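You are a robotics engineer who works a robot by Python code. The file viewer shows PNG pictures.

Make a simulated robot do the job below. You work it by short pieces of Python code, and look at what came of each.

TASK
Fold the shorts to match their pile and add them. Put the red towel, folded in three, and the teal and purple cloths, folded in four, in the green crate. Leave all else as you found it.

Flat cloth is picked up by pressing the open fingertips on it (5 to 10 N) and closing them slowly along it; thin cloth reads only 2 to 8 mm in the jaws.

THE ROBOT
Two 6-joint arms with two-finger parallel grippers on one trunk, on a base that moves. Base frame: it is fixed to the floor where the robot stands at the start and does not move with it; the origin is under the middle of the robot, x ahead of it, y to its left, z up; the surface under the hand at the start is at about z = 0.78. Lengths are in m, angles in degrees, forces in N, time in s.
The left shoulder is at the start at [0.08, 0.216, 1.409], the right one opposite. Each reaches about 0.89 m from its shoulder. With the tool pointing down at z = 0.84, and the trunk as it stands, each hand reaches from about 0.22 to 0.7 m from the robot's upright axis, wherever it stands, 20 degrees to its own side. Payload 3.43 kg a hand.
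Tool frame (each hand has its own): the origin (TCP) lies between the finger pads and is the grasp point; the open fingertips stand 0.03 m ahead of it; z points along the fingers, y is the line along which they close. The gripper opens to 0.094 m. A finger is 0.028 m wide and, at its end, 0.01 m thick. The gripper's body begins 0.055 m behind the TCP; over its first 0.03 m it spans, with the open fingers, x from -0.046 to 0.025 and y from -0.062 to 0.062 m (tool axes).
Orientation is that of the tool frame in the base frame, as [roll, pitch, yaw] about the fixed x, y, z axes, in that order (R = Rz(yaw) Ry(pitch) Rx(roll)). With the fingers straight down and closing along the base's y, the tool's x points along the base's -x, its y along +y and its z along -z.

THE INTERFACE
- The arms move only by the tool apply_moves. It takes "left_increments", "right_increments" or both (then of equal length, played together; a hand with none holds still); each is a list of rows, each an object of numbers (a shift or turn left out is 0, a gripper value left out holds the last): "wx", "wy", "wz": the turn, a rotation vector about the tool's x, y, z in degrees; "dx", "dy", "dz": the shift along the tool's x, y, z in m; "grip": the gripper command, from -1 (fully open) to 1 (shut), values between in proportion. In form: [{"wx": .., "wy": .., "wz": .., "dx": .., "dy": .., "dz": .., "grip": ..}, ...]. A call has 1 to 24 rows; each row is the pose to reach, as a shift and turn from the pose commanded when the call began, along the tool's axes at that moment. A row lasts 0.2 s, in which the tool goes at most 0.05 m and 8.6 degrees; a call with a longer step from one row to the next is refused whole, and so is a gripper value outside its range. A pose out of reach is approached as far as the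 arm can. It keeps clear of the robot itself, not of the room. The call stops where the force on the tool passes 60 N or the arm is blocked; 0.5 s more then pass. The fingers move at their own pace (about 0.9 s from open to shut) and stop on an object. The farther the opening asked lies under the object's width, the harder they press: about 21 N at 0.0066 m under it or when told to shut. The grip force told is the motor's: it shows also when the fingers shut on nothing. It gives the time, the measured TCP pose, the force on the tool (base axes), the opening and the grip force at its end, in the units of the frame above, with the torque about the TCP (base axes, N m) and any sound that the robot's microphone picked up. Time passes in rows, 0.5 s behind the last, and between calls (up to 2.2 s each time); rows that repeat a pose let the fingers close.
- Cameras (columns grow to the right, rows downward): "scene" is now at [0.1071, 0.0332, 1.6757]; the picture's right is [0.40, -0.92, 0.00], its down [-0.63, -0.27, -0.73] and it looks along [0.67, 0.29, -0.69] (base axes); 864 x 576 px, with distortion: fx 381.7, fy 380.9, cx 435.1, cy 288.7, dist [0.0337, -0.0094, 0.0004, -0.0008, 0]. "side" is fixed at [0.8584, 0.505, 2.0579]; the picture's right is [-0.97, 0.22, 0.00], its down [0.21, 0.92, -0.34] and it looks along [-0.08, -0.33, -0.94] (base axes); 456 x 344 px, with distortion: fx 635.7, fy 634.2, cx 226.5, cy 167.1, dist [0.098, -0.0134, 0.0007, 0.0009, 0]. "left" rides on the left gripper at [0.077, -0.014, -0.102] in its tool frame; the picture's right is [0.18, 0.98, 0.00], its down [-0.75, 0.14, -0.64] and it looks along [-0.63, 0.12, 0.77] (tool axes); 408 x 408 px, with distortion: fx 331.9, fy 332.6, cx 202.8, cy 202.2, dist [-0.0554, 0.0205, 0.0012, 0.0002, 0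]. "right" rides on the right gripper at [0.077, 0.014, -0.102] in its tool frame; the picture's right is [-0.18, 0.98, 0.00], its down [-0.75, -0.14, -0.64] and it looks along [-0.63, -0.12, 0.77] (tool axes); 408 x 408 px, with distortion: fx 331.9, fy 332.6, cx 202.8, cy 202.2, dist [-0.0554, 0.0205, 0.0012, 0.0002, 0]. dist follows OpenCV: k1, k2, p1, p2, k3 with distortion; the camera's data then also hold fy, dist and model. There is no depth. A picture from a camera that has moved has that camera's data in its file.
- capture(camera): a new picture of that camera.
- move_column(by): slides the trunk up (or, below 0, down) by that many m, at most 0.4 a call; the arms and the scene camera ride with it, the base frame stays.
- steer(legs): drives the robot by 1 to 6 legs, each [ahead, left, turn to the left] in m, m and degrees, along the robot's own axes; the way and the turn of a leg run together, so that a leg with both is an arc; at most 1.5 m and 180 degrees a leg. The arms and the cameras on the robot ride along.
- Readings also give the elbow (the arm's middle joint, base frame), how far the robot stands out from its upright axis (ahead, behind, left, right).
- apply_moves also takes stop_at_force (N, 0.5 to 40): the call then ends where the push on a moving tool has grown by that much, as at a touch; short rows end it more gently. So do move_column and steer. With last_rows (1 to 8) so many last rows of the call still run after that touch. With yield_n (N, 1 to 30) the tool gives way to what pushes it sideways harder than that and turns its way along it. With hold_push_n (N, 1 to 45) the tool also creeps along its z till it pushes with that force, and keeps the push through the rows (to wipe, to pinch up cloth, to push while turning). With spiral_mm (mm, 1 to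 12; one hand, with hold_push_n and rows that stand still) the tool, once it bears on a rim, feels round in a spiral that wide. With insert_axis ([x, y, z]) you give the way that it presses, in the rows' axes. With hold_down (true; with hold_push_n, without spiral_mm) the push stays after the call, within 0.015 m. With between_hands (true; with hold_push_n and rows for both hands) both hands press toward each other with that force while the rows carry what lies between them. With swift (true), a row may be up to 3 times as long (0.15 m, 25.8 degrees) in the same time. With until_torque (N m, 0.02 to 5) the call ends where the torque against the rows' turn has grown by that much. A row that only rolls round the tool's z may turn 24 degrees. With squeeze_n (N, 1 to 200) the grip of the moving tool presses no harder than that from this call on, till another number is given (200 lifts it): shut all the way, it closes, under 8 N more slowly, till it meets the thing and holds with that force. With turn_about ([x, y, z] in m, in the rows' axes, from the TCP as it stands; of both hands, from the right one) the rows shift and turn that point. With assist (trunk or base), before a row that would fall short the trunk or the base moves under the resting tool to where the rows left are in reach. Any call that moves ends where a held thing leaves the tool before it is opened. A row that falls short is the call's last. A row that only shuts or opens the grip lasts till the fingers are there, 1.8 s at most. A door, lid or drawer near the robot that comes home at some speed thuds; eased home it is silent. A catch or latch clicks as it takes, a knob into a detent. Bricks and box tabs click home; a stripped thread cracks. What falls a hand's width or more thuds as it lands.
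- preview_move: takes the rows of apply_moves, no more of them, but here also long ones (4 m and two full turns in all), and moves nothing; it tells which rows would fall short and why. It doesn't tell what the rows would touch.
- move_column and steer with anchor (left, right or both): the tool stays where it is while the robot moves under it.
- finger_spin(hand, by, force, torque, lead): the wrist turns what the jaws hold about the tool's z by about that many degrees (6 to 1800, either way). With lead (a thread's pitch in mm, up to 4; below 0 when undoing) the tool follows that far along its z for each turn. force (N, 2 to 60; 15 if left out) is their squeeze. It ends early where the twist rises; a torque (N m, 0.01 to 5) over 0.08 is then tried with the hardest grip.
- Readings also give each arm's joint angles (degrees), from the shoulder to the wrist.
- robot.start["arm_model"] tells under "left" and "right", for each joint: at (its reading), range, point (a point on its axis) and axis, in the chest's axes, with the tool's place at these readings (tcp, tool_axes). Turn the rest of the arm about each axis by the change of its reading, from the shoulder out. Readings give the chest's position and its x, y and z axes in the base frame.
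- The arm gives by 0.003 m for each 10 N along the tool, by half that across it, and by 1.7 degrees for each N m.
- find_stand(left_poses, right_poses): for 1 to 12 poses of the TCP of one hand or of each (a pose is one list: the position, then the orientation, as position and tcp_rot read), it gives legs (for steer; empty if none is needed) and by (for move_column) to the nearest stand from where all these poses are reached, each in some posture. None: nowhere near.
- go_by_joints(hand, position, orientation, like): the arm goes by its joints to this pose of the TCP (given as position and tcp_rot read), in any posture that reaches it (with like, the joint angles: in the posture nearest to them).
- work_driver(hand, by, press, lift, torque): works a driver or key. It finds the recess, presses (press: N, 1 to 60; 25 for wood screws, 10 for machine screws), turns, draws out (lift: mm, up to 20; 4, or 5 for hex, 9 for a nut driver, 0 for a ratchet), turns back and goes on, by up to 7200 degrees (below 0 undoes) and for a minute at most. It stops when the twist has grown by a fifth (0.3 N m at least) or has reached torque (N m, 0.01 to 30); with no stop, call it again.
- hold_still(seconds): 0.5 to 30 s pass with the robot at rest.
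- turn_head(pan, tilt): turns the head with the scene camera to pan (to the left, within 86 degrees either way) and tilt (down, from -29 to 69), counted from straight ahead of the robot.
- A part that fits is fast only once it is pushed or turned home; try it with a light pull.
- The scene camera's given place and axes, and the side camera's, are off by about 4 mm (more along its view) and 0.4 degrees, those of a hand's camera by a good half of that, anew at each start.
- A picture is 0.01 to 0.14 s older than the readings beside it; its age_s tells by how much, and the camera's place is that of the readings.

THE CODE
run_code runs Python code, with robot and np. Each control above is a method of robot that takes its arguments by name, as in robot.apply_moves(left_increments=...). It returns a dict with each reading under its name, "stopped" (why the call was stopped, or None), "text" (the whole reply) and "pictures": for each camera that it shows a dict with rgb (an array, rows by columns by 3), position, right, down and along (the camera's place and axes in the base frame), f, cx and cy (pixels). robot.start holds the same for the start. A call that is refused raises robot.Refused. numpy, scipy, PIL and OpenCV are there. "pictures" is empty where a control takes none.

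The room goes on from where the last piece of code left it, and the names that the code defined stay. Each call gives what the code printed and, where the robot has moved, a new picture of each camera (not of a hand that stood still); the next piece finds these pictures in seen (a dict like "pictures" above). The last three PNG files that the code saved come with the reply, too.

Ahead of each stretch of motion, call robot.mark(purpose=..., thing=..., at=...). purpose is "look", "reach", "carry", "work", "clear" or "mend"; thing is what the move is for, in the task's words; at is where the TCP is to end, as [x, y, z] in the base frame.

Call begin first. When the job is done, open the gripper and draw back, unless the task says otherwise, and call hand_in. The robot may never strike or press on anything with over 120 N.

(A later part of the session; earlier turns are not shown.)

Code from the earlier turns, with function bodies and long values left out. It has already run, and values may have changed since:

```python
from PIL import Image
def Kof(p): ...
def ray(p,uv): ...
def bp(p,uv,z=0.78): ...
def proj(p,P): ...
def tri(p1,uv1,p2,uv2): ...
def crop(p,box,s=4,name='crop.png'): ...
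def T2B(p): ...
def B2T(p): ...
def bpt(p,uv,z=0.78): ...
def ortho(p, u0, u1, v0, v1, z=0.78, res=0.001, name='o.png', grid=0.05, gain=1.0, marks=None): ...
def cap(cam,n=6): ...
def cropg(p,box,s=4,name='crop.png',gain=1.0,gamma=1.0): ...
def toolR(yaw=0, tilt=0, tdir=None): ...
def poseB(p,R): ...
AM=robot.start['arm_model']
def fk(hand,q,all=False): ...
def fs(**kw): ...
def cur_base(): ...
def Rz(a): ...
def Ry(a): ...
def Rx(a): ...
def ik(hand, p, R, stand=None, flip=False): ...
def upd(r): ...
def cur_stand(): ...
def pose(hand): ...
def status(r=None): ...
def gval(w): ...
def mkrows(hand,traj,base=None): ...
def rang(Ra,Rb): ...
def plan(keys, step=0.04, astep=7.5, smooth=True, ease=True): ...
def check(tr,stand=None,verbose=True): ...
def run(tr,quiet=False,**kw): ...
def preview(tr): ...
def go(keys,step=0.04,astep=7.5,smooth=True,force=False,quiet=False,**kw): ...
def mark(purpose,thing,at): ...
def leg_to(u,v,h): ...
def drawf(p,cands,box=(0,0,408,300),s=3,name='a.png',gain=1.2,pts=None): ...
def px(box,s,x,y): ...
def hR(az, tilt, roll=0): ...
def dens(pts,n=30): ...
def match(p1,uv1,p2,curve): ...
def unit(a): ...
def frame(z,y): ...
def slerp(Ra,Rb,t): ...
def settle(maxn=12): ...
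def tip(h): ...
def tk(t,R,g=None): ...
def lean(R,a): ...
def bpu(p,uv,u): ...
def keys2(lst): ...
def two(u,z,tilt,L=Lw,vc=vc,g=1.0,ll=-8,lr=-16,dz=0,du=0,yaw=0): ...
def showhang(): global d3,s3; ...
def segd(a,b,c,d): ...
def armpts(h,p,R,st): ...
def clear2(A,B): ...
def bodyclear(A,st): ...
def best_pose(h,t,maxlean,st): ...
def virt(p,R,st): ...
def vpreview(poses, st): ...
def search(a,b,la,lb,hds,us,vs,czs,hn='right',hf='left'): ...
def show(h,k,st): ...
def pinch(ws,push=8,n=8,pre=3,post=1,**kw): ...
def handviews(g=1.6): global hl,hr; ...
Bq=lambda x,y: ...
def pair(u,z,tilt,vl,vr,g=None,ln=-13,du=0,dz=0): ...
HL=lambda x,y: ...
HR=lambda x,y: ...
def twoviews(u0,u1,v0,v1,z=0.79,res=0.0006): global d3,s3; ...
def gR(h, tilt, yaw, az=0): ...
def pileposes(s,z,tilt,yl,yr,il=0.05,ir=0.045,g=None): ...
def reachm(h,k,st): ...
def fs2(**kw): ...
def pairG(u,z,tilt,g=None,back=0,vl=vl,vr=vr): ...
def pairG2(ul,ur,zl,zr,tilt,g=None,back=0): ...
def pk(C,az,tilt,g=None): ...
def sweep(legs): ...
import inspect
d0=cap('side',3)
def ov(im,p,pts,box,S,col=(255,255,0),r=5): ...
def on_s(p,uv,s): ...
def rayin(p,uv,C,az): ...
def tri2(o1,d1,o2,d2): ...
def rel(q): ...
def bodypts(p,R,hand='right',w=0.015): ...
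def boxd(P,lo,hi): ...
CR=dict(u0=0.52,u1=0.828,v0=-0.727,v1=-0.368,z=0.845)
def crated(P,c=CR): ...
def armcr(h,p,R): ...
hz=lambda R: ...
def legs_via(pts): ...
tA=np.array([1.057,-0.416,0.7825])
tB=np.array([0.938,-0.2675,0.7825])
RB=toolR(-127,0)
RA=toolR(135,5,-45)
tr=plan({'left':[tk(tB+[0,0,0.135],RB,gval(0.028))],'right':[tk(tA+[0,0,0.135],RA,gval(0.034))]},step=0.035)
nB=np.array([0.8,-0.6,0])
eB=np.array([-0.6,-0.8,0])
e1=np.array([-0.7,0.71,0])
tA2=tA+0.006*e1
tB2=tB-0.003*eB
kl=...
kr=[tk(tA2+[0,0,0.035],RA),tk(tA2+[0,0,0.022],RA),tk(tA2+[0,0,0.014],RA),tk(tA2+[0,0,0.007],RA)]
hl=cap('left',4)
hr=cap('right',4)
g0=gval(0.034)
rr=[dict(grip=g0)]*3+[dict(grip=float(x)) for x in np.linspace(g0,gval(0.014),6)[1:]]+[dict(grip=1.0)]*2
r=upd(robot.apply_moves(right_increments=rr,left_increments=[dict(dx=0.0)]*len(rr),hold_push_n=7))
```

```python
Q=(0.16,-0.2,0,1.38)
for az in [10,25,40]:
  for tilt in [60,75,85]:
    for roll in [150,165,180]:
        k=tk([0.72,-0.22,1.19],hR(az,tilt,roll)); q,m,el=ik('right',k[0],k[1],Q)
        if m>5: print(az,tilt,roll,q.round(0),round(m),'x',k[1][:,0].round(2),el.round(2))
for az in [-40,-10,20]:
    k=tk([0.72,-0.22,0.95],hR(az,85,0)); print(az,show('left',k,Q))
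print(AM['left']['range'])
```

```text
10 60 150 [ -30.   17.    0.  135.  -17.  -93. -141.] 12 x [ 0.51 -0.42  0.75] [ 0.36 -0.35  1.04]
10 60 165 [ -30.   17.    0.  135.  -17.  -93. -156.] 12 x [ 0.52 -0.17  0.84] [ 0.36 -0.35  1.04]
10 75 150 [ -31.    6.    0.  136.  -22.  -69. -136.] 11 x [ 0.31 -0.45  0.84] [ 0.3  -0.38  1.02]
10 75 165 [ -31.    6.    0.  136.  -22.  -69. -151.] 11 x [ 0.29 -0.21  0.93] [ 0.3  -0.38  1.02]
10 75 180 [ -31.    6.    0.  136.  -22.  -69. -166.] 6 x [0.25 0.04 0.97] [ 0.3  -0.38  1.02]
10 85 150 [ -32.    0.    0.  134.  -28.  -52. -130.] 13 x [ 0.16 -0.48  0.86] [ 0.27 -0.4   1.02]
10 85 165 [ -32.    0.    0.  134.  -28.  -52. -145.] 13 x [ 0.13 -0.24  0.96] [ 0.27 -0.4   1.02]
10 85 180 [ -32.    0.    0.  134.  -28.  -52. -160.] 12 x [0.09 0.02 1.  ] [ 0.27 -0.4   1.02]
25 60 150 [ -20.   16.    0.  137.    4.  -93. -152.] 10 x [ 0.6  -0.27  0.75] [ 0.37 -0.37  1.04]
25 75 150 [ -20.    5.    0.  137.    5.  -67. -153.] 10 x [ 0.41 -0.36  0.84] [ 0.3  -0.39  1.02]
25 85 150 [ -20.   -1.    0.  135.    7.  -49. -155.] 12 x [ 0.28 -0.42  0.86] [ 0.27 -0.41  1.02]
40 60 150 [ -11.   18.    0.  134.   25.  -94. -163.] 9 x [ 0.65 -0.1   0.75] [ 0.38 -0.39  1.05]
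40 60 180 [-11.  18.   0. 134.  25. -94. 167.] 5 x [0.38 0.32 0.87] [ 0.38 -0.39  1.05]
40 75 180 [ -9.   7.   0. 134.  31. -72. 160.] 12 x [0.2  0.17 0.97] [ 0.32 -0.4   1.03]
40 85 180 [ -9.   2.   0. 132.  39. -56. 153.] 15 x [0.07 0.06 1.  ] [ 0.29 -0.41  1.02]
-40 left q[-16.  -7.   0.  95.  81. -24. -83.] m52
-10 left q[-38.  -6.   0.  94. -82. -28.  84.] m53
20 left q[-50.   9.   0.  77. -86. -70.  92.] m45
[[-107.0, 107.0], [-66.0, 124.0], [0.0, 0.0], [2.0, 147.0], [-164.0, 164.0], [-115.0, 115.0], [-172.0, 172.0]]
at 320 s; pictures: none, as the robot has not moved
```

```python
mark('carry','purple cloth, hang by one corner',[0.72,-0.22,1.2])
kR=tk([0.74,-0.22,1.185],hR(10,70,160)); kL=tk([0.62,-0.06,1.02],hR(-25,55,-25))
print(show('left',kL,Q),show('right',kR,Q))
vR=virt(kR[0],kR[1],Q); vL=virt(kL[0],kL[1],Q)
pl,Rl=pose('left'); pr,Rr=pose('right')
kl=[(pl+[-0.004,0.003,0.035],Rl),(pl+[-0.09,0.10,0.075],slerp(Rl,vL[1],0.45)),(*vL,gval(0.04))]
kr=[(pr+[0,0,0.02],Rr),(pr+[-0.04,0.05,0.13],slerp(Rr,vR[1],0.45)),vR]
tr=plan({'left':kl,'right':kr},step=0.035); ok=check(tr); r=preview(tr)
st=cur_stand(); print(min(clear2(armpts('left',a[0],a[1],st)[0],armpts('right',b[0],b[1],st)[0]) for a,b in zip(tr['left'],tr['right'])), min(bodypts(p,R,'left',0.04)[:,2].min() for p,R,g_ in tr['left'][3:]))
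if ok and 'short' not in r['text']:
    run(tr,quiet=True); r=upd(robot.move_column(by=Q[3]-cur_stand()[3])); r=upd(robot.steer(legs=[leg_to(*Q[:3])])); status(r)
```

```text
left q[  2. -20.   0. 140.  23. -70. -49.] m7 right q[ -29.   11.    0.  133.  -18.  -75. -148.] m14
left rows 14 min margin 6.4 at 4 q [ -24.   27.    0.   98.    9. -109.  -80.] max dq 12 elbow zmin 0.87
right rows 14 min margin 14.3 at 13 q [ -29.   11.    0.  133.  -18.  -75. -148.] max dq 11 elbow zmin 0.89
every row is in reach
0.13508003938981045 0.8440037885652272
left [ 0.622  -0.0987  1.0373] z-axis [ 0.6  -0.4  -0.69] y [0.78 0.49 0.39] open 0.0398 gf 0.0 F [ 0.6 -2.3 -0.4] q [-6.7, -7.5, 0.0, 134.9, 19.1, -84.9, -53.9]
right [ 0.756  -0.2953  1.1748] z-axis [ 0.85  0.07 -0.53] y [-0.13 -0.93 -0.34] open 0.0045 gf 21.1 F [ 3.   0.5 -2. ] q [-17.2, 18.0, 0.0, 126.1, -10.3, -86.5, -149.3]
stand [ 0.156 -0.199 -0.281  1.38 ] t 328.8 stopped None
EXTRA ['stops so far: 2']
at 329 s; pictures: scene, right, left, side
```

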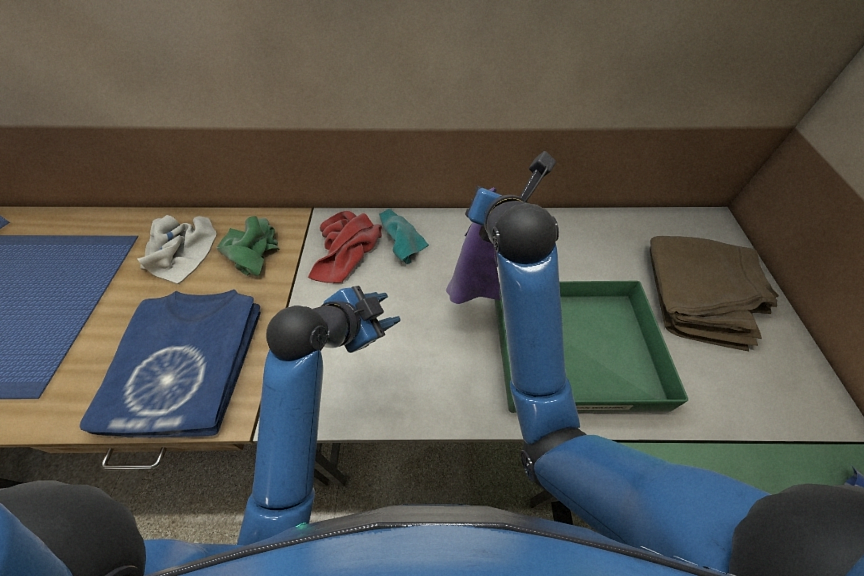

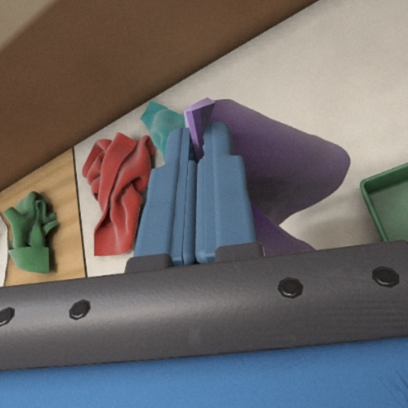

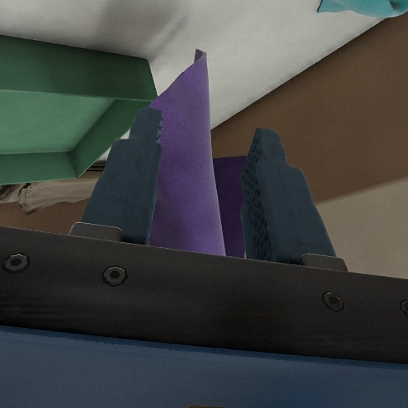

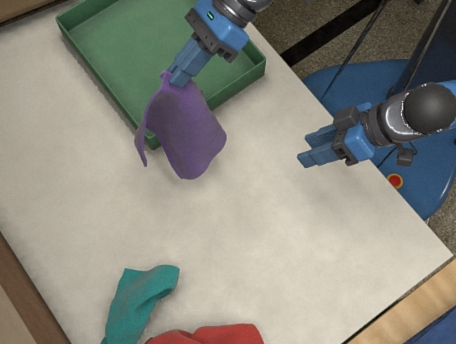

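```python
def armclr(h,p,R,st):
    A=armpts(h,p,R,st)[0]; t=np.linspace(0,1,20)[:,None]; P=np.vstack([A[0]+(A[1]-A[0])*t,A[1]+(A[2]-A[1])*t])
    return crated(P), boxd(P,(0.462,-1.2,0.7),(1.2,2,0.78))
for i,(a,b) in enumerate(zip(tr['left'],tr['right'])):
    print(i,np.round(armclr('left',a[0],a[1],st),3),np.round(armclr('right',b[0],b[1],st),3),ik('right',b[0],b[1],st)[0].round(0),ik('right',b[0],b[1],st)[2].round(3))
d4=cap('side',8)
df=np.abs(d4['rgb'].astype(int)-d0['rgb']).max(2)
a=np.array(cropg(d0,(40,0,290,160),3,None)); b=np.array(cropg(d4,(40,0,290,160),3,None)); Image.fromarray(np.vstack([a,b])).save('a.png')
```

```text
0 [0.241 0.237] [0.182 0.245] [   2.   49.    0.   49.   -4.  -94. -133.] [ 0.718 -0.407  1.025]
1 [0.256 0.222] [0.17  0.232] [   1.   46.    0.   57.   -4.  -96. -135.] [ 0.708 -0.407  1.012]
2 [0.271 0.197] [0.15  0.211] [   1.   42.    0.   68.   -4.  -98. -137.] [ 0.691 -0.405  0.991]
3 [0.289 0.173] [0.133 0.195] [  -0.   38.    0.   78.   -5.  -98. -140.] [ 0.674 -0.402  0.975]
4 [0.306 0.151] [0.118 0.18 ] [  -1.   35.    0.   87.   -5.  -98. -142.] [ 0.658 -0.398  0.96 ]
5 [0.322 0.133] [0.105 0.168] [  -3.   32.    0.   95.   -5.  -97. -143.] [ 0.643 -0.394  0.948]
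6 [0.337 0.118] [0.094 0.157] [  -4.   29.    0.  101.   -5.  -95. -145.] [ 0.628 -0.391  0.937]
7 [0.35  0.107] [0.083 0.147] [  -6.   26.    0.  108.   -5.  -93. -147.] [ 0.612 -0.387  0.927]
8 [0.363 0.099] [0.073 0.138] [  -8.   23.    0.  114.   -6.  -91. -148.] [ 0.594 -0.382  0.918]
9 [0.374 0.1  ] [0.064 0.129] [ -12.   20.    0.  119.   -7.  -88. -149.] [ 0.576 -0.376  0.909]
10 [0.383 0.115] [0.056 0.121] [ -16.   17.    0.  124.   -9.  -85. -149.] [ 0.557 -0.371  0.901]
11 [0.393 0.133] [0.05  0.115] [ -20.   14.    0.  128.  -12.  -81. -149.] [ 0.537 -0.367  0.895]
12 [0.401 0.15 ] [0.045 0.109] [ -26.   12.    0.  132.  -16.  -77. -149.] [ 0.518 -0.363  0.889]
13 [0.404 0.156] [0.044 0.108] [ -29.   11.    0.  133.  -18.  -75. -148.] [ 0.51  -0.362  0.888]
at 338 s; pictures: a.png
```

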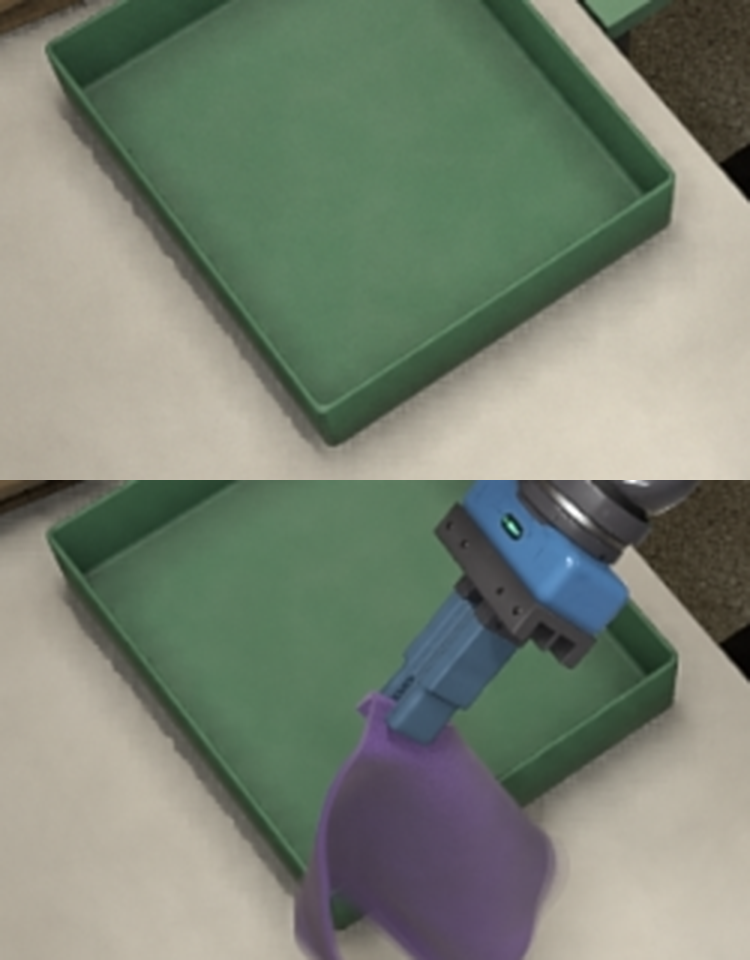

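```python
def safe(tr,st=None,verbose=True,w=0.04):
    st=st or cur_stand(); ok=True; n=len(next(iter(tr.values())))
    full={h:(tr[h] if h in tr else [(*pose(h),None)]*n) for h in ['left','right']}
    for h in tr:
        ac=np.array([armclr(h,p,R,st) for p,R,g in tr[h]]).min(0)
        B=[bodypts(p,R,h,w) for p,R,g in tr[h]]
        bc=min(crated(b[:-20]) for b in B); fc=min(crated(b[-20:]) for b in B); zt=min(b[:-20][b[:-20,0]>0.45][:,2].min() if (b[:-20,0]>0.45).any() else 9 for b in B)-0.78; um=max(b[:,0].max() for b in B)
        if verbose: print(h,'arm-crate %.3f arm-table %.3f body-crate %.3f finger-crate %.3f body-table %.3f umax %.3f'%(ac[0],ac[1],bc,fc,zt,um))
        ok&=ac.min()>0.085 and bc>0.008 and fc>0.003 and zt>0.008 and um<1.155
    aa_=min(clear2(armpts('left',a[0],a[1],st)[0],armpts('right',b[0],b[1],st)[0]) for a,b in zip(full['left'],full['right']))
    from scipy.spatial.distance import cdist
    hh=min(cdist(bodypts(a[0],a[1],'left',w),bodypts(b[0],b[1],'right',w)).min() for a,b in zip(full['left'],full['right']))
    if verbose: print('arm-arm %.3f hand-hand %.3f'%(aa_,hh))
    return bool(ok and hh>0.012)
_run=run
def run(tr,quiet=False,**kw):
    r=_run(tr,quiet=quiet,**kw)
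    if r['stopped'] and not kw.get('stop_at_force'):
        print(r['text']); raise RuntimeError('stopped: '+str(r['stopped']))
    return r
def go(keys,step=0.04,astep=7.5,smooth=True,force=False,quiet=False,w=0.04,**kw):
    tr=plan(keys,step,astep,smooth)
    if not (check(tr,verbose=False) and safe(tr,verbose=False,w=w)) and not force:
        check(tr); safe(tr,w=w); raise RuntimeError('not reachable or not clear')
    return run(tr,quiet=quiet,**kw)
def mv(r):
    upd(r)
    if r['stopped']: print(r['text']); raise RuntimeError('stopped: '+str(r['stopped']))
    return r
for nm,a_,b_ in [('far right',(47,47),(49,533-480)),('far left',(327,408),(335,900-480)),('near left',(672,175),(675,655-480))]:
    print(nm,bpt(d0,px((40,0,290,160),3,*a_),0.845).round(3),bpt(d4,px((40,0,290,160),3,*b_),0.845).round(3))
s3=cap('scene',6); d3=cap('side',4); hl=cap('left',3); hr=cap('right',2)
cropg(s3,(420,170,540,320),6,'a.png',gain=1.6); cropg(d3,(115,50,245,195),6.5,'b.png',gain=1.5); cropg(hl,(100,20,300,280),3.5,'h.png',gain=1.8)
```

```text
far right [ 0.83  -0.73   0.845] [ 0.831 -0.725  0.845]
far left [ 0.822 -0.373  0.845] [ 0.823 -0.362  0.845]
near left [ 0.521 -0.379  0.845] [ 0.519 -0.378  0.845]
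at 339 s; pictures: a.png, b.png, h.png
```

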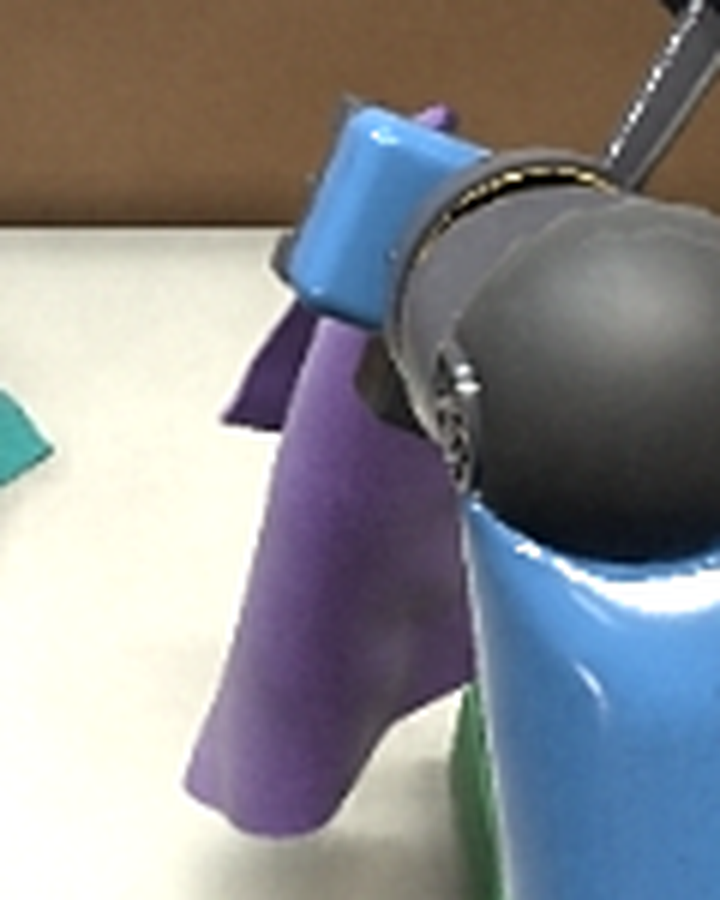

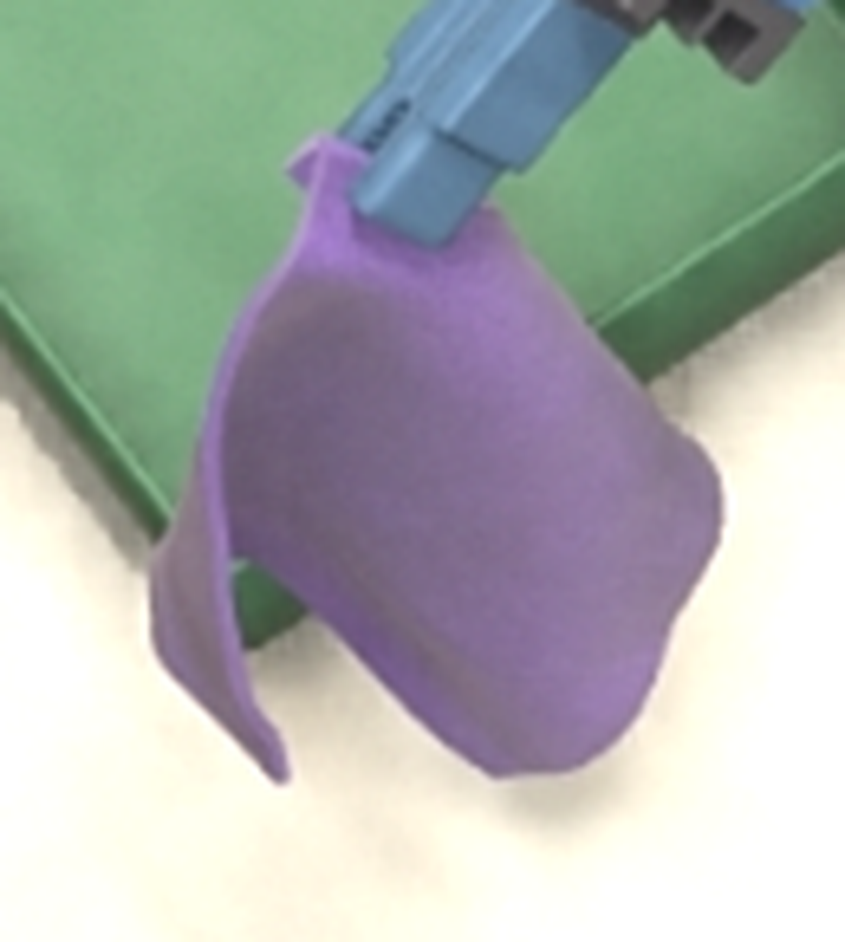

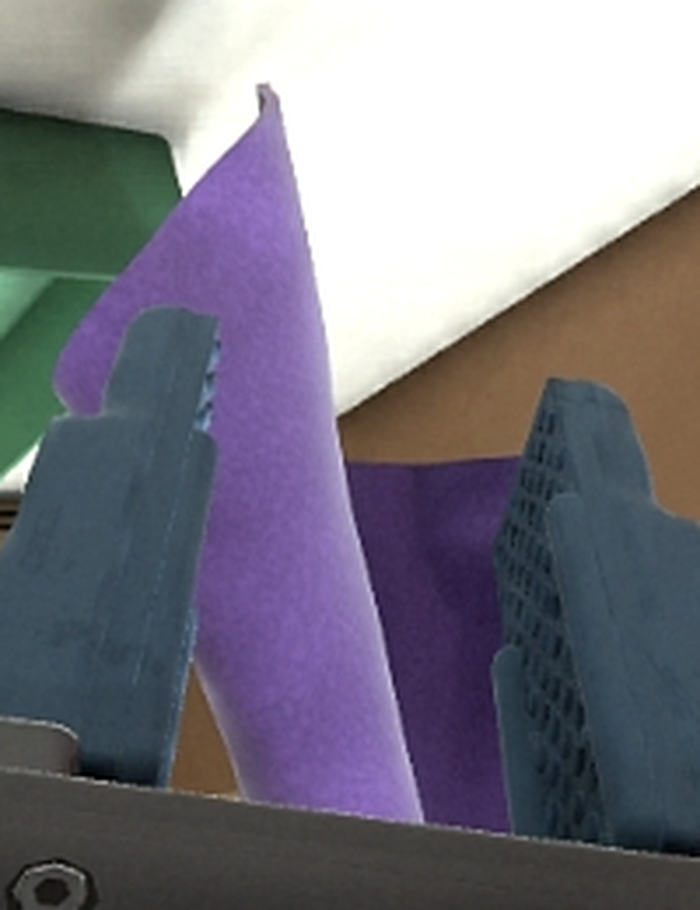

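```python
CR.update(u0=0.517,u1=0.83,v0=-0.73,v1=-0.36)
cropg(hr,(160,70,390,280),4.5,'h.png',gain=1.3)
bs=(420,170,540,320); bd=(115,50,245,195); bl=(100,20,300,280)
P,e=tri(s3,px(bs,6,222,418),d3,px(bd,6.5,285,782)); print('D',B2T(P).round(3),e); Dp=B2T(P)
P,e=tri(s3,px(bs,6,187,790),d3,px(bd,6.5,497,777)); print('C',B2T(P).round(3),e)
P,e=tri(s3,px(bs,6,187,790),hl,px(bl,3.5,265,87)); print('C',B2T(P).round(3),e)
P,e=tri(d3,px(bd,6.5,690,435),hl,px(bl,3.5,57,390)); print('curl',B2T(P).round(3),e)
P,e=tri(d3,px(bd,6.5,152,570),hr,(350,160)); print('lobe',B2T(P).round(3),e)
print(tip('right'))
```

```text
D [ 0.862 -0.253  0.97 ] 0.0027366287806336763
C [ 0.787 -0.253  0.829] 0.026737679888953127
C [ 0.769 -0.239  0.851] 0.0038425153939967717
curl [ 0.701 -0.287  0.931] 0.005225333212957455
lobe [ 0.845 -0.359  0.892] 0.008212794403695666
[ 0.78139125 -0.29320062  1.15903457]
at 339 s; pictures: h.png
```

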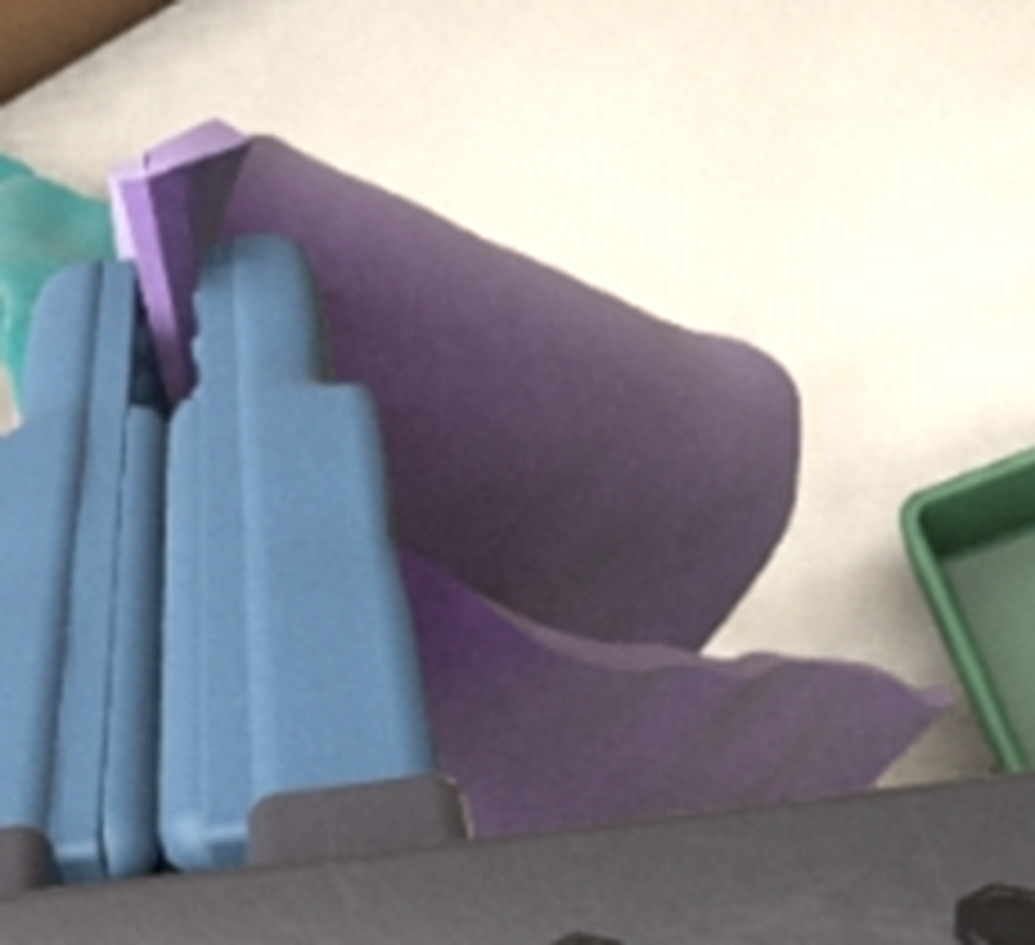

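```python
P1,e=tri(s3,px(bs,6,275,330),d3,px(bd,6.5,232,680)); print(B2T(P1).round(3),e)
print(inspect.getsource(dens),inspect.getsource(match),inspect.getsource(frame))
pr,Rr=pose('right'); tr_=tip('right'); st=cur_stand()
for dyaw,tp in [(20,(0.73,-0.28,1.16)),(25,(0.73,-0.28,1.16)),(25,(0.74,-0.26,1.16))]:
    M=Rz(dyaw); k=tk(tp,M@Rr); D2=np.array(tp)+M@(Dp-tr_); t=M@unit(np.array([-0.3,-0.25,0.92])); n=M@np.array([-0.13,-0.8,-0.59]); n=unit(n-t*(n@t))
    RL=np.stack([-t,np.cross(n,-t),n],1); kl_=tk(D2+0.02*t+0.02*n,RL)
    print(show('right',k,st),show('left',kl_,st),D2.round(3),n.round(2))
```

```text
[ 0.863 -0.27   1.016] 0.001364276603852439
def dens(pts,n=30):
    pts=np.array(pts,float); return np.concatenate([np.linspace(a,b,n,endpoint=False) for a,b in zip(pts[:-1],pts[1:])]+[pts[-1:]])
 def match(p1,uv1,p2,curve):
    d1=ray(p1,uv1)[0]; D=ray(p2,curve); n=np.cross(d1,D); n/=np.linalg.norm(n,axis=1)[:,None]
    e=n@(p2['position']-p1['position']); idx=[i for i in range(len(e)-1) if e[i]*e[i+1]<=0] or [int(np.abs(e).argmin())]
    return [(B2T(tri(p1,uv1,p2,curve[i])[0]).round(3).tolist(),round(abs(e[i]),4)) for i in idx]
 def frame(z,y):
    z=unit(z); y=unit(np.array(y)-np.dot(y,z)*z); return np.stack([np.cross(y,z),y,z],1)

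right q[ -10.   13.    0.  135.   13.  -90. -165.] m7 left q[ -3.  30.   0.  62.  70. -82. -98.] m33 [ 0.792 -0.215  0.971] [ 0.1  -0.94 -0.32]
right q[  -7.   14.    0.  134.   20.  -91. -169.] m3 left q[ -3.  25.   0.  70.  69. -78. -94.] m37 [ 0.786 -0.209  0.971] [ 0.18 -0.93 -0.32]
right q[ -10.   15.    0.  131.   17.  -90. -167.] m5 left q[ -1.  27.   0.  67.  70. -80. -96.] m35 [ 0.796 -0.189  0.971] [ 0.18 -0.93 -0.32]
at 339 s; pictures: none, as the robot has not moved
```

```python
M=Rz(20); tp=np.array([0.73,-0.28,1.16]); kR=tk(tp,M@Rr); D2=tp+M@(Dp-tr_); t=M@unit(np.array([-0.03,-0.35,0.94])); n=M@np.array([-0.15,-0.93,-0.35]); n=unit(n-t*(n@t))
RL=np.stack([-t,np.cross(n,-t),n],1); kL=tk(D2+0.02*t-0.05*n,RL,gval(0.05))
mark('reach','purple cloth, second corner',D2+0.02*t-0.01*n)
pl,Rl=pose('left')
tr=plan({'left':[((pl+kL[0])/2+[0.0,0.03,0.0],slerp(Rl,RL,0.5),gval(0.05)),kL],'right':[((pr+kR[0])/2,slerp(Rr,kR[1],0.5)),kR]},step=0.035); ok=check(tr) and safe(tr); r=preview(tr)
if ok and 'short' not in r['text']:
    run(tr)
    s3=cap('scene',4); d3=cap('side',3); hl=cap('left',3)
    bs=(390,170,530,330); bd=(130,50,290,210)
    cropg(s3,bs,6,'a.png',gain=1.6); cropg(d3,bd,6,'b.png',gain=1.5); cropg(hl,(60,0,360,270),3.5,'h.png',gain=1.5)
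```

```text
left rows 7 min margin 15.7 at 0 q [ -3.  -5.   0. 131.  26. -86. -57.] max dq 13 elbow zmin 1.02
right rows 7 min margin 7.4 at 6 q [ -10.   13.    0.  135.   13.  -90. -165.] max dq 4 elbow zmin 1.03
left arm-crate 0.451 arm-table 0.276 body-crate 0.310 finger-crate 0.237 body-table 0.175 umax 0.835
right arm-crate 0.247 arm-table 0.279 body-crate 0.302 finger-crate 0.296 body-table 0.367 umax 0.787
arm-arm 0.225 hand-hand 0.148
every row is in reach
left [ 0.7806 -0.1478  1.0171] z-axis [ 0.18 -0.92 -0.35] y [ 0.98  0.2  -0.02] open 0.0499 gf 0.1 F [-1.3 -0.8  0.1] q [3.1, 25.2, 0.0, 75.3, 68.4, -86.3, -75.9]
right [ 0.7081 -0.2909  1.1755] z-axis [ 0.77  0.36 -0.53] y [ 0.19 -0.92 -0.34] open 0.0045 gf 21.0 F [ 3.7  0.4 -0.6] q [-9.6, 13.0, 0.0, 134.8, 13.3, -90.6, -164.5]
stand [ 0.157 -0.2   -0.281  1.38 ] t 340.5 stopped None
EXTRA ["left joints allow a turn about the tool's z of: [90.0, -240.0]", "right joints allow a turn about the tool's z of: [330.0, 0.0]", 'stops so far: 2']
at 346 s; pictures: scene, right, left, side, a.png, b.png, h.png
```

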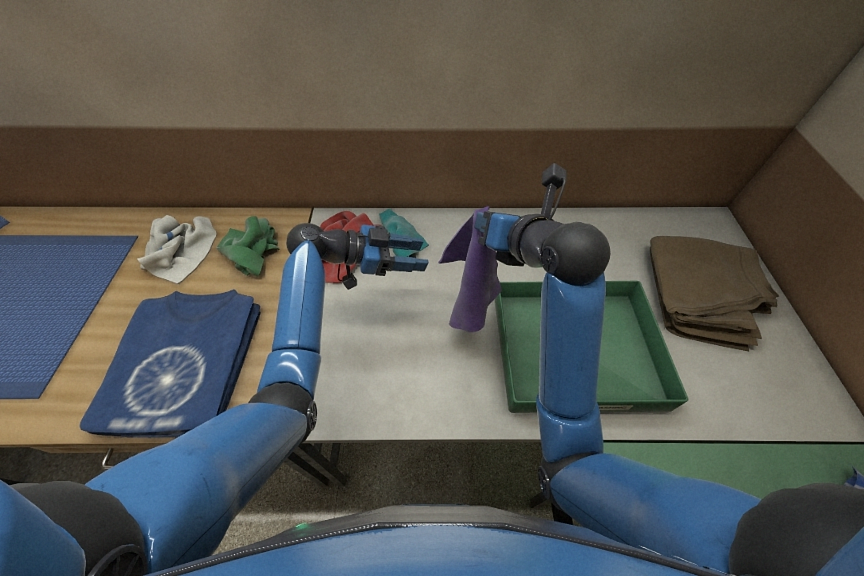

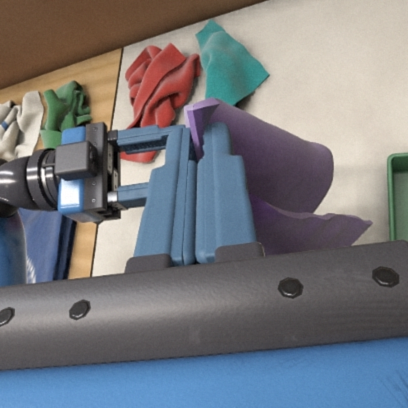

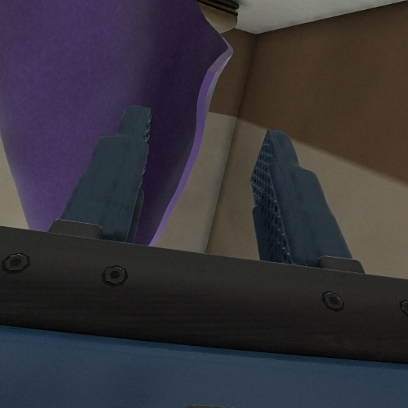

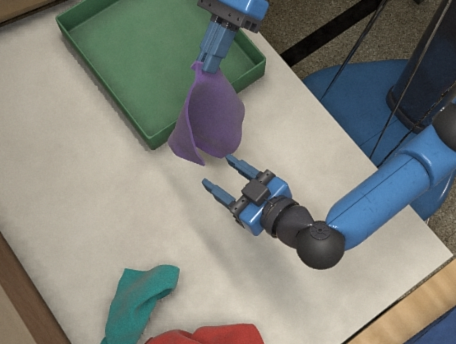

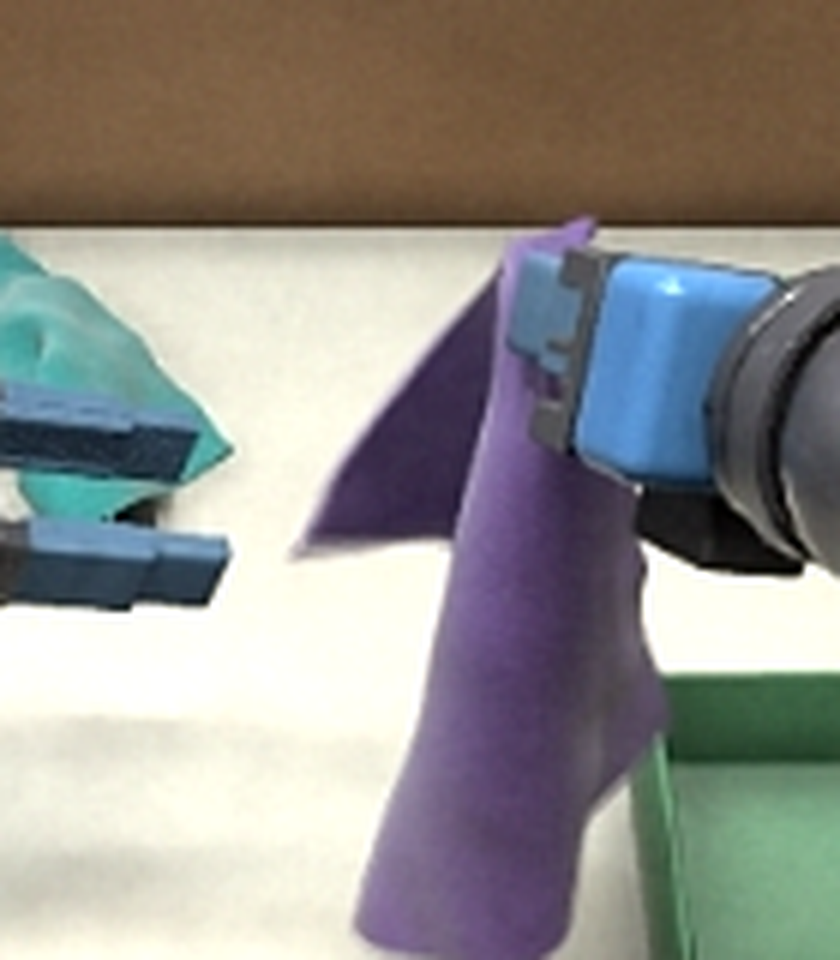

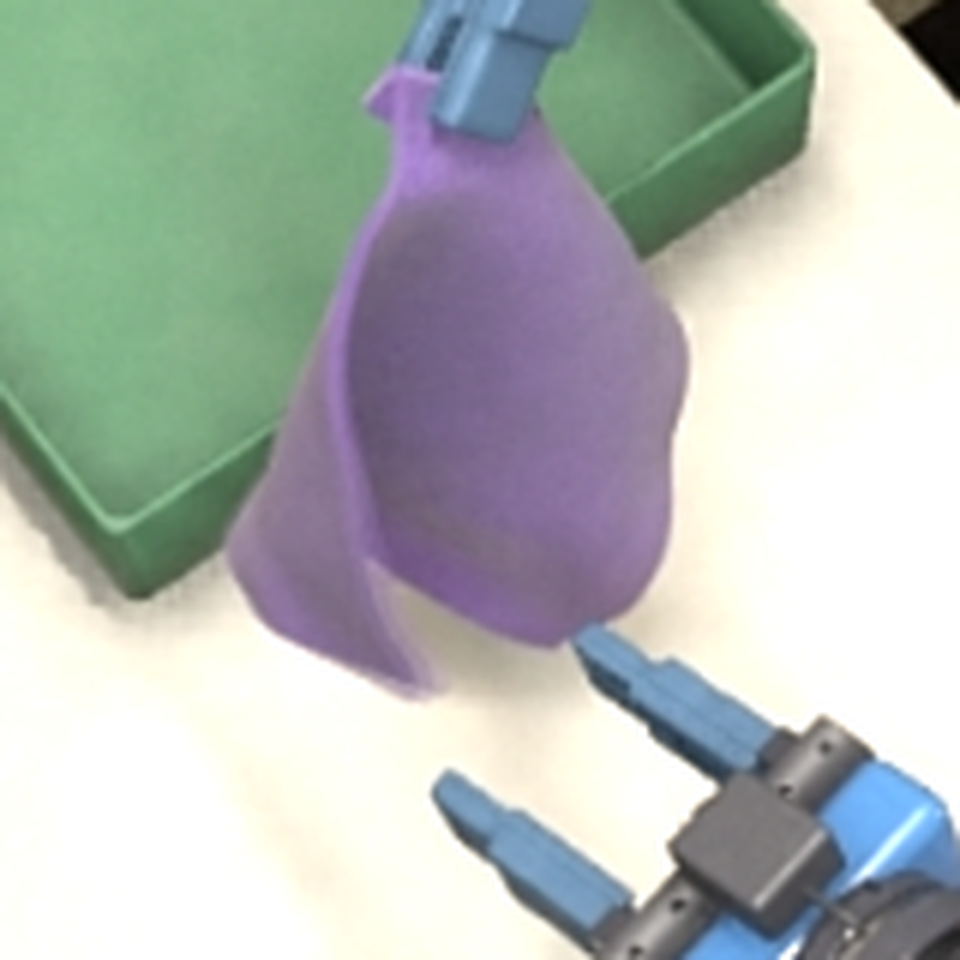

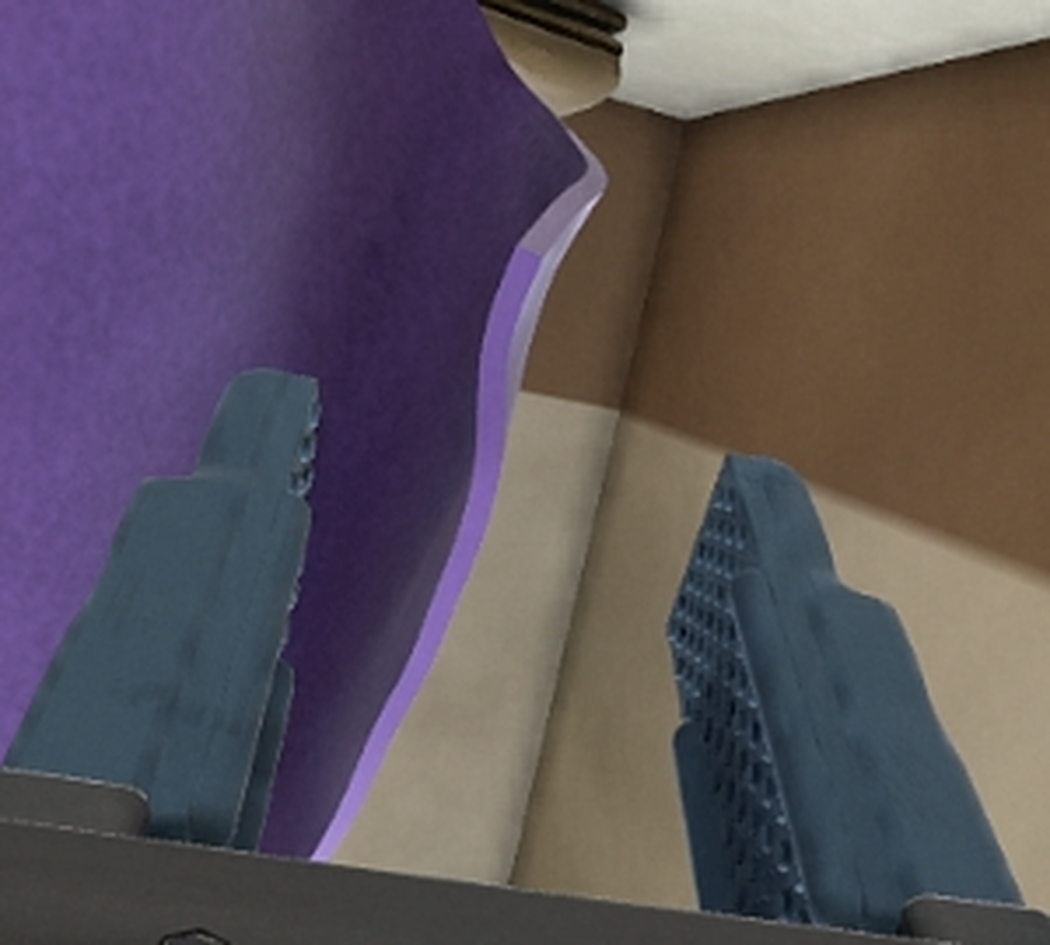

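```python
s3=cap('scene',3); d3=cap('side',3); hl=cap('left',2)
def purple(p): 
    a=p['rgb'].astype(float); return (a[...,2]>a[...,1]*1.25)&(a[...,0]>a[...,1]*1.05)
a=cropg(s3,(425,230,485,290),8,None,gain=1.6); b=cropg(d3,(170,125,230,185),8,None,gain=1.5); c=cropg(hl,(150,20,270,140),4,None,gain=1.5)
Image.fromarray(np.hstack([np.array(x) for x in (a,b,c)])).save('a.png')
```

```text
at 346 s; pictures: a.png
```

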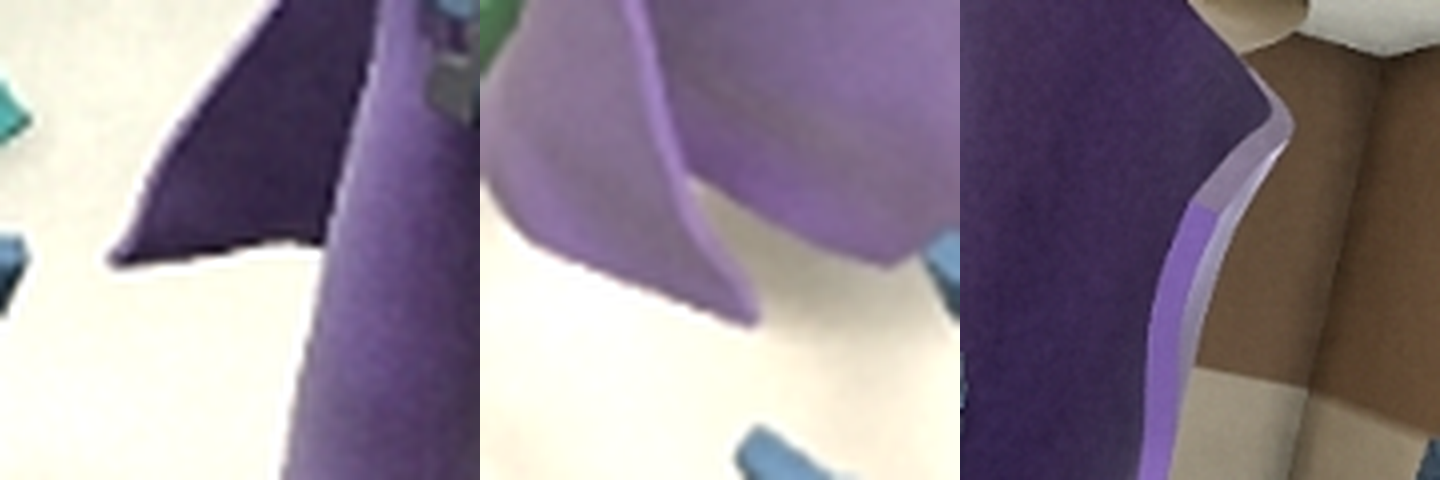

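```python
us=px((425,230,485,290),8,110,265); ud=px((170,125,230,185),8,757-480,323); ul=px((150,20,270,140),4,1205-960,205)
pl,Rl=pose('left'); tl=tip('left')
for a_,b_ in [((s3,us),(d3,ud)),((s3,us),(hl,ul)),((d3,ud),(hl,ul))]:
    P,e=tri(*a_,*b_); P=B2T(P); print(P.round(4),round(e,4),(Rl.T@(P-tl)).round(4))
Dn=B2T(tri(s3,us,hl,ul)[0])
for xy in [(150,190),(200,110),(250,245)]:
    cv=dens([px((170,125,230,185),8,x-480,y) for x,y in ([(757,323),(715,260),(680,190),(655,100),(630,0)] if xy[1]<240 else [(757,323),(640,280),(535,240)])])
    q=np.array(match(s3,px((425,230,485,290),8,*xy),d3,cv)[0][0]); print(xy,(Rl.T@(q-tl)).round(4))
```

```text
[ 0.7893 -0.2103  0.9734] 0.0038 [ 0.019  -0.0027  0.0444]
[ 0.7908 -0.2084  0.9715] 0.0014 [ 0.0213 -0.0008  0.0435]
[ 0.791  -0.2121  0.9721] 0.0029 [ 0.0194 -0.0014  0.0467]
(150, 190) [-0.0083 -0.0004  0.0442]
(200, 110) [-0.0409 -0.0028  0.0459]
(250, 245) [0.0181 0.0076 0.0872]
at 346 s; pictures: none, as the robot has not moved
```

```python
pg=pl+Rl@np.array([0.002,0.001,0.068])
tr=plan({'left':[(pg,Rl,gval(0.035))]},step=0.02); tr['left']+=[(pg,Rl,1.0)]*4
print(check(tr),safe(tr)); run(tr)
hl=cap('left',2); cropg(hl,(60,0,360,270),3,'h.png',gain=1.5)
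print(np.linalg.norm(tip('left')-tip('right')))
```

```text
left rows 8 min margin 30.2 at 0 q [  2.  25.   0.  74.  68. -85. -76.] max dq 3 elbow zmin 1.07
left arm-crate 0.403 arm-table 0.283 body-crate 0.244 finger-crate 0.173 body-table 0.149 umax 0.849
arm-arm 0.218 hand-hand 0.122
True True
left [ 0.7932 -0.2094  0.9914] z-axis [ 0.18 -0.92 -0.35] y [ 0.98  0.2  -0.03] open 0.0034 gf 20.9 F [ 0.2 -0.4 -1. ] q [-3.7, 27.6, 0.0, 67.0, 67.9, -77.8, -78.8]
right [ 0.7083 -0.291   1.1752] z-axis [ 0.77  0.36 -0.53] y [ 0.19 -0.92 -0.34] open 0.0045 gf 20.8 F [ 3.8  0.2 -0.9] q [-9.6, 13.0, 0.0, 134.8, 13.2, -90.5, -164.4]
stand [ 0.157 -0.2   -0.281  1.38 ] t 348.1 stopped None
EXTRA ['left_mean force: [0.22, -0.27, -1.02]', 'right_mean force: [3.45, 1.62, -0.94]', "left joints allow a turn about the tool's z of: [90.0, -250.0]", 'stops so far: 2']
0.19556635436526962
at 348 s; pictures: scene, left, side, h.png
```

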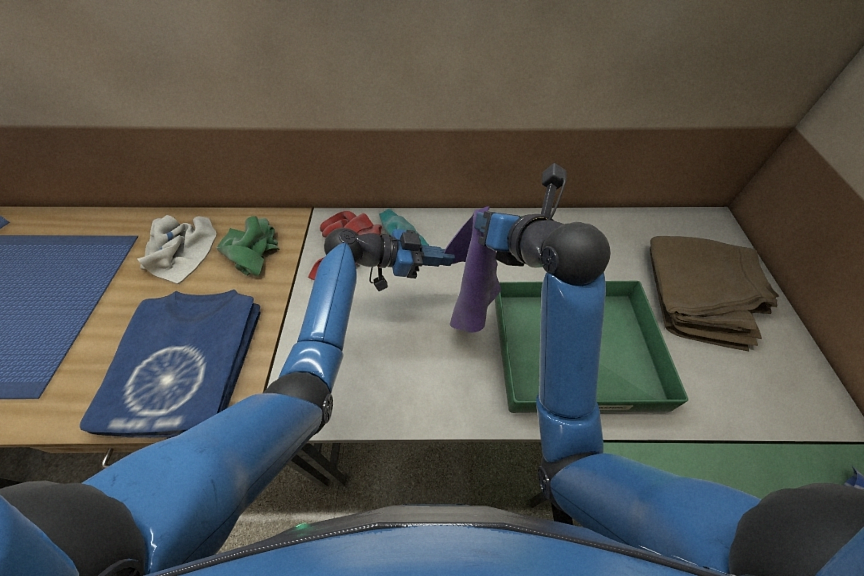

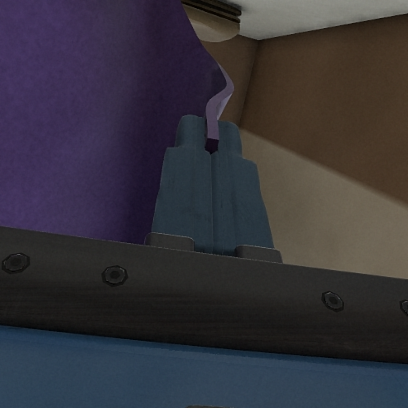

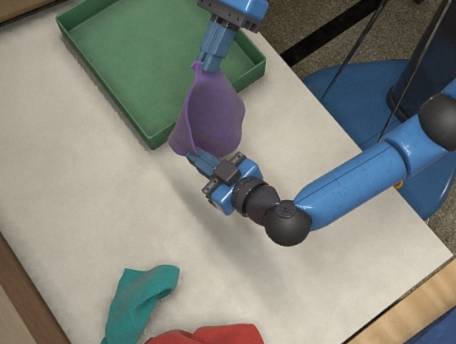

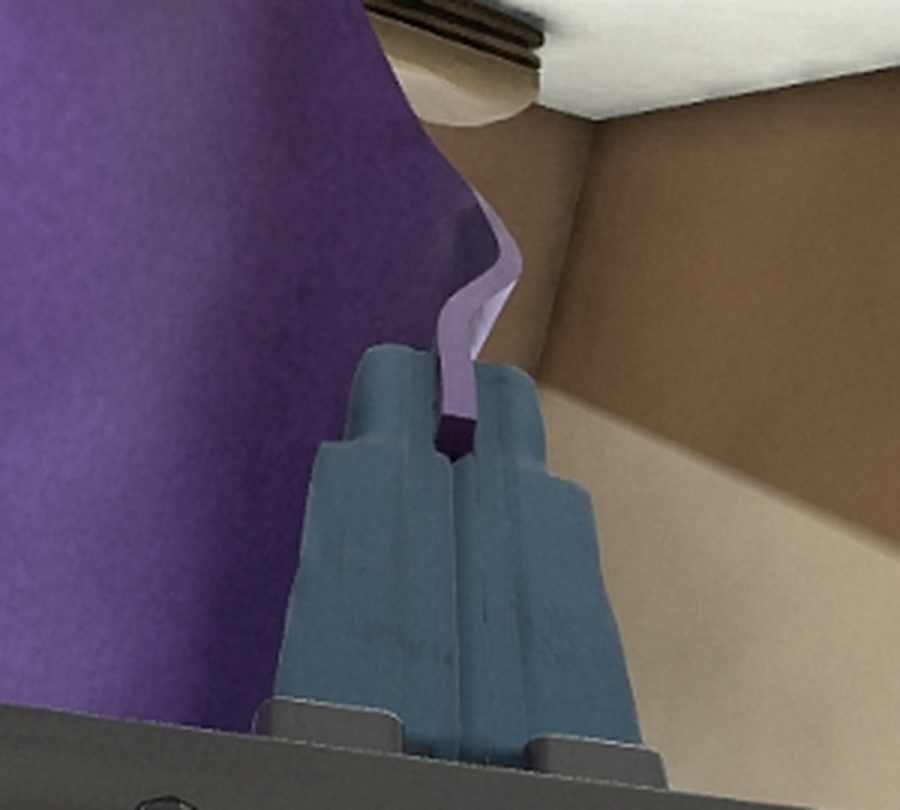

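```python
def pp(u,z,rho,lam,vr=-0.275,sep=0.195,du=0,g=None,yr=168):
    return (tk([u+du,vr+sep,z],hR(0,lam,-90),g),tk([u,vr,z],hR(0,rho,yr),g))
mark('work','purple cloth, spread and fold in half',[0.80,-0.18,0.82])
k1=pp(0.79,1.085,62,35); print(show('left',k1[0],cur_stand()),show('right',k1[1],cur_stand()))
def arc_keys(k1,n=3,shrink=0.003):
    tl,tr_=tip('left'),tip('right'); Rl=pose('left')[1]; Rr=pose('right')[1]
    tl1=k1[0][0]+k1[0][1][:,2]*0.03; tr1=k1[1][0]+k1[1][1][:,2]*0.03
    d0_=tl-tr_; d1_=tl1-tr1; out=[]
    for f in np.linspace(0,1,n+1)[1:-1]:
        r_=tr_+(tr1-tr_)*f; d=unit(unit(d0_)*(1-f)+unit(d1_)*f)*(np.linalg.norm(d0_)*(1-f)+np.linalg.norm(d1_)*f-shrink)
        out.append((tk(r_+d,slerp(Rl,k1[0][1],f)),tk(r_,slerp(Rr,k1[1][1],f))))
    return out+[k1]
tr=plan(keys2(arc_keys(k1,4)),step=0.03,astep=6); ok=check(tr) and safe(tr,w=0.005); r=preview(tr)
print([round(np.linalg.norm(a[0]+a[1][:,2]*0.03-b[0]-b[1][:,2]*0.03),3) for a,b in zip(tr['left'],tr['right'])])
if ok and 'short' not in r['text']:
    run(tr)
    s3=cap('scene',4); d3=cap('side',3)
    bs=(340,190,540,370); bd=(130,70,330,270)
    cropg(s3,bs,5,'a.png',gain=1.6); cropg(d3,bd,5,'b.png',gain=1.5)
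```

```text
left q[ -13.   25.    0.  113.   -8. -103.  -81.] m12 right q[ -22.   10.    0.  118.  -21.  -69. -149.] m23
left rows 13 min margin 11.7 at 12 q [ -13.   25.    0.  113.   -8. -103.  -81.] max dq 7 elbow zmin 1.06
right rows 13 min margin 7.7 at 0 q [ -10.   12.    0.  134.   12.  -89. -164.] max dq 3 elbow zmin 1.03
left arm-crate 0.412 arm-table 0.288 body-crate 0.252 finger-crate 0.182 body-table 0.155 umax 0.848
right arm-crate 0.253 arm-table 0.278 body-crate 0.231 finger-crate 0.238 body-table 0.294 umax 0.798
arm-arm 0.196 hand-hand 0.080
every row is in reach
[np.float64(0.195), np.float64(0.194), np.float64(0.193), np.float64(0.192), np.float64(0.192), np.float64(0.192), np.float64(0.192), np.float64(0.192), np.float64(0.192), np.float64(0.192), np.float64(0.192), np.float64(0.194), np.float64(0.195)]
left [ 0.7728 -0.0798  1.1093] z-axis [ 0.58  0.   -0.82] y [0.82 0.   0.58] open 0.0031 gf 21.1 F [ 0.2 -2.4 -1.5] q [-12.7, 24.9, 0.0, 112.9, -7.7, -103.2, -81.1]
right [ 0.7639 -0.2744  1.0997] z-axis [ 0.88 -0.   -0.47] y [-0.1  -0.98 -0.18] open 0.0045 gf 21.3 F [ 1.6  2.8 -1.8] q [-22.5, 10.3, 0.0, 117.7, -21.1, -69.2, -149.4]
stand [ 0.157 -0.2   -0.281  1.38 ] t 351.3 stopped None
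EXTRA ["left joints allow a turn about the tool's z of: [90.0, -250.0]", "right joints allow a turn about the tool's z of: [320.0, -20.0]", 'stops so far: 2']
at 352 s; pictures: scene, right, left, side, a.png, b.png
```

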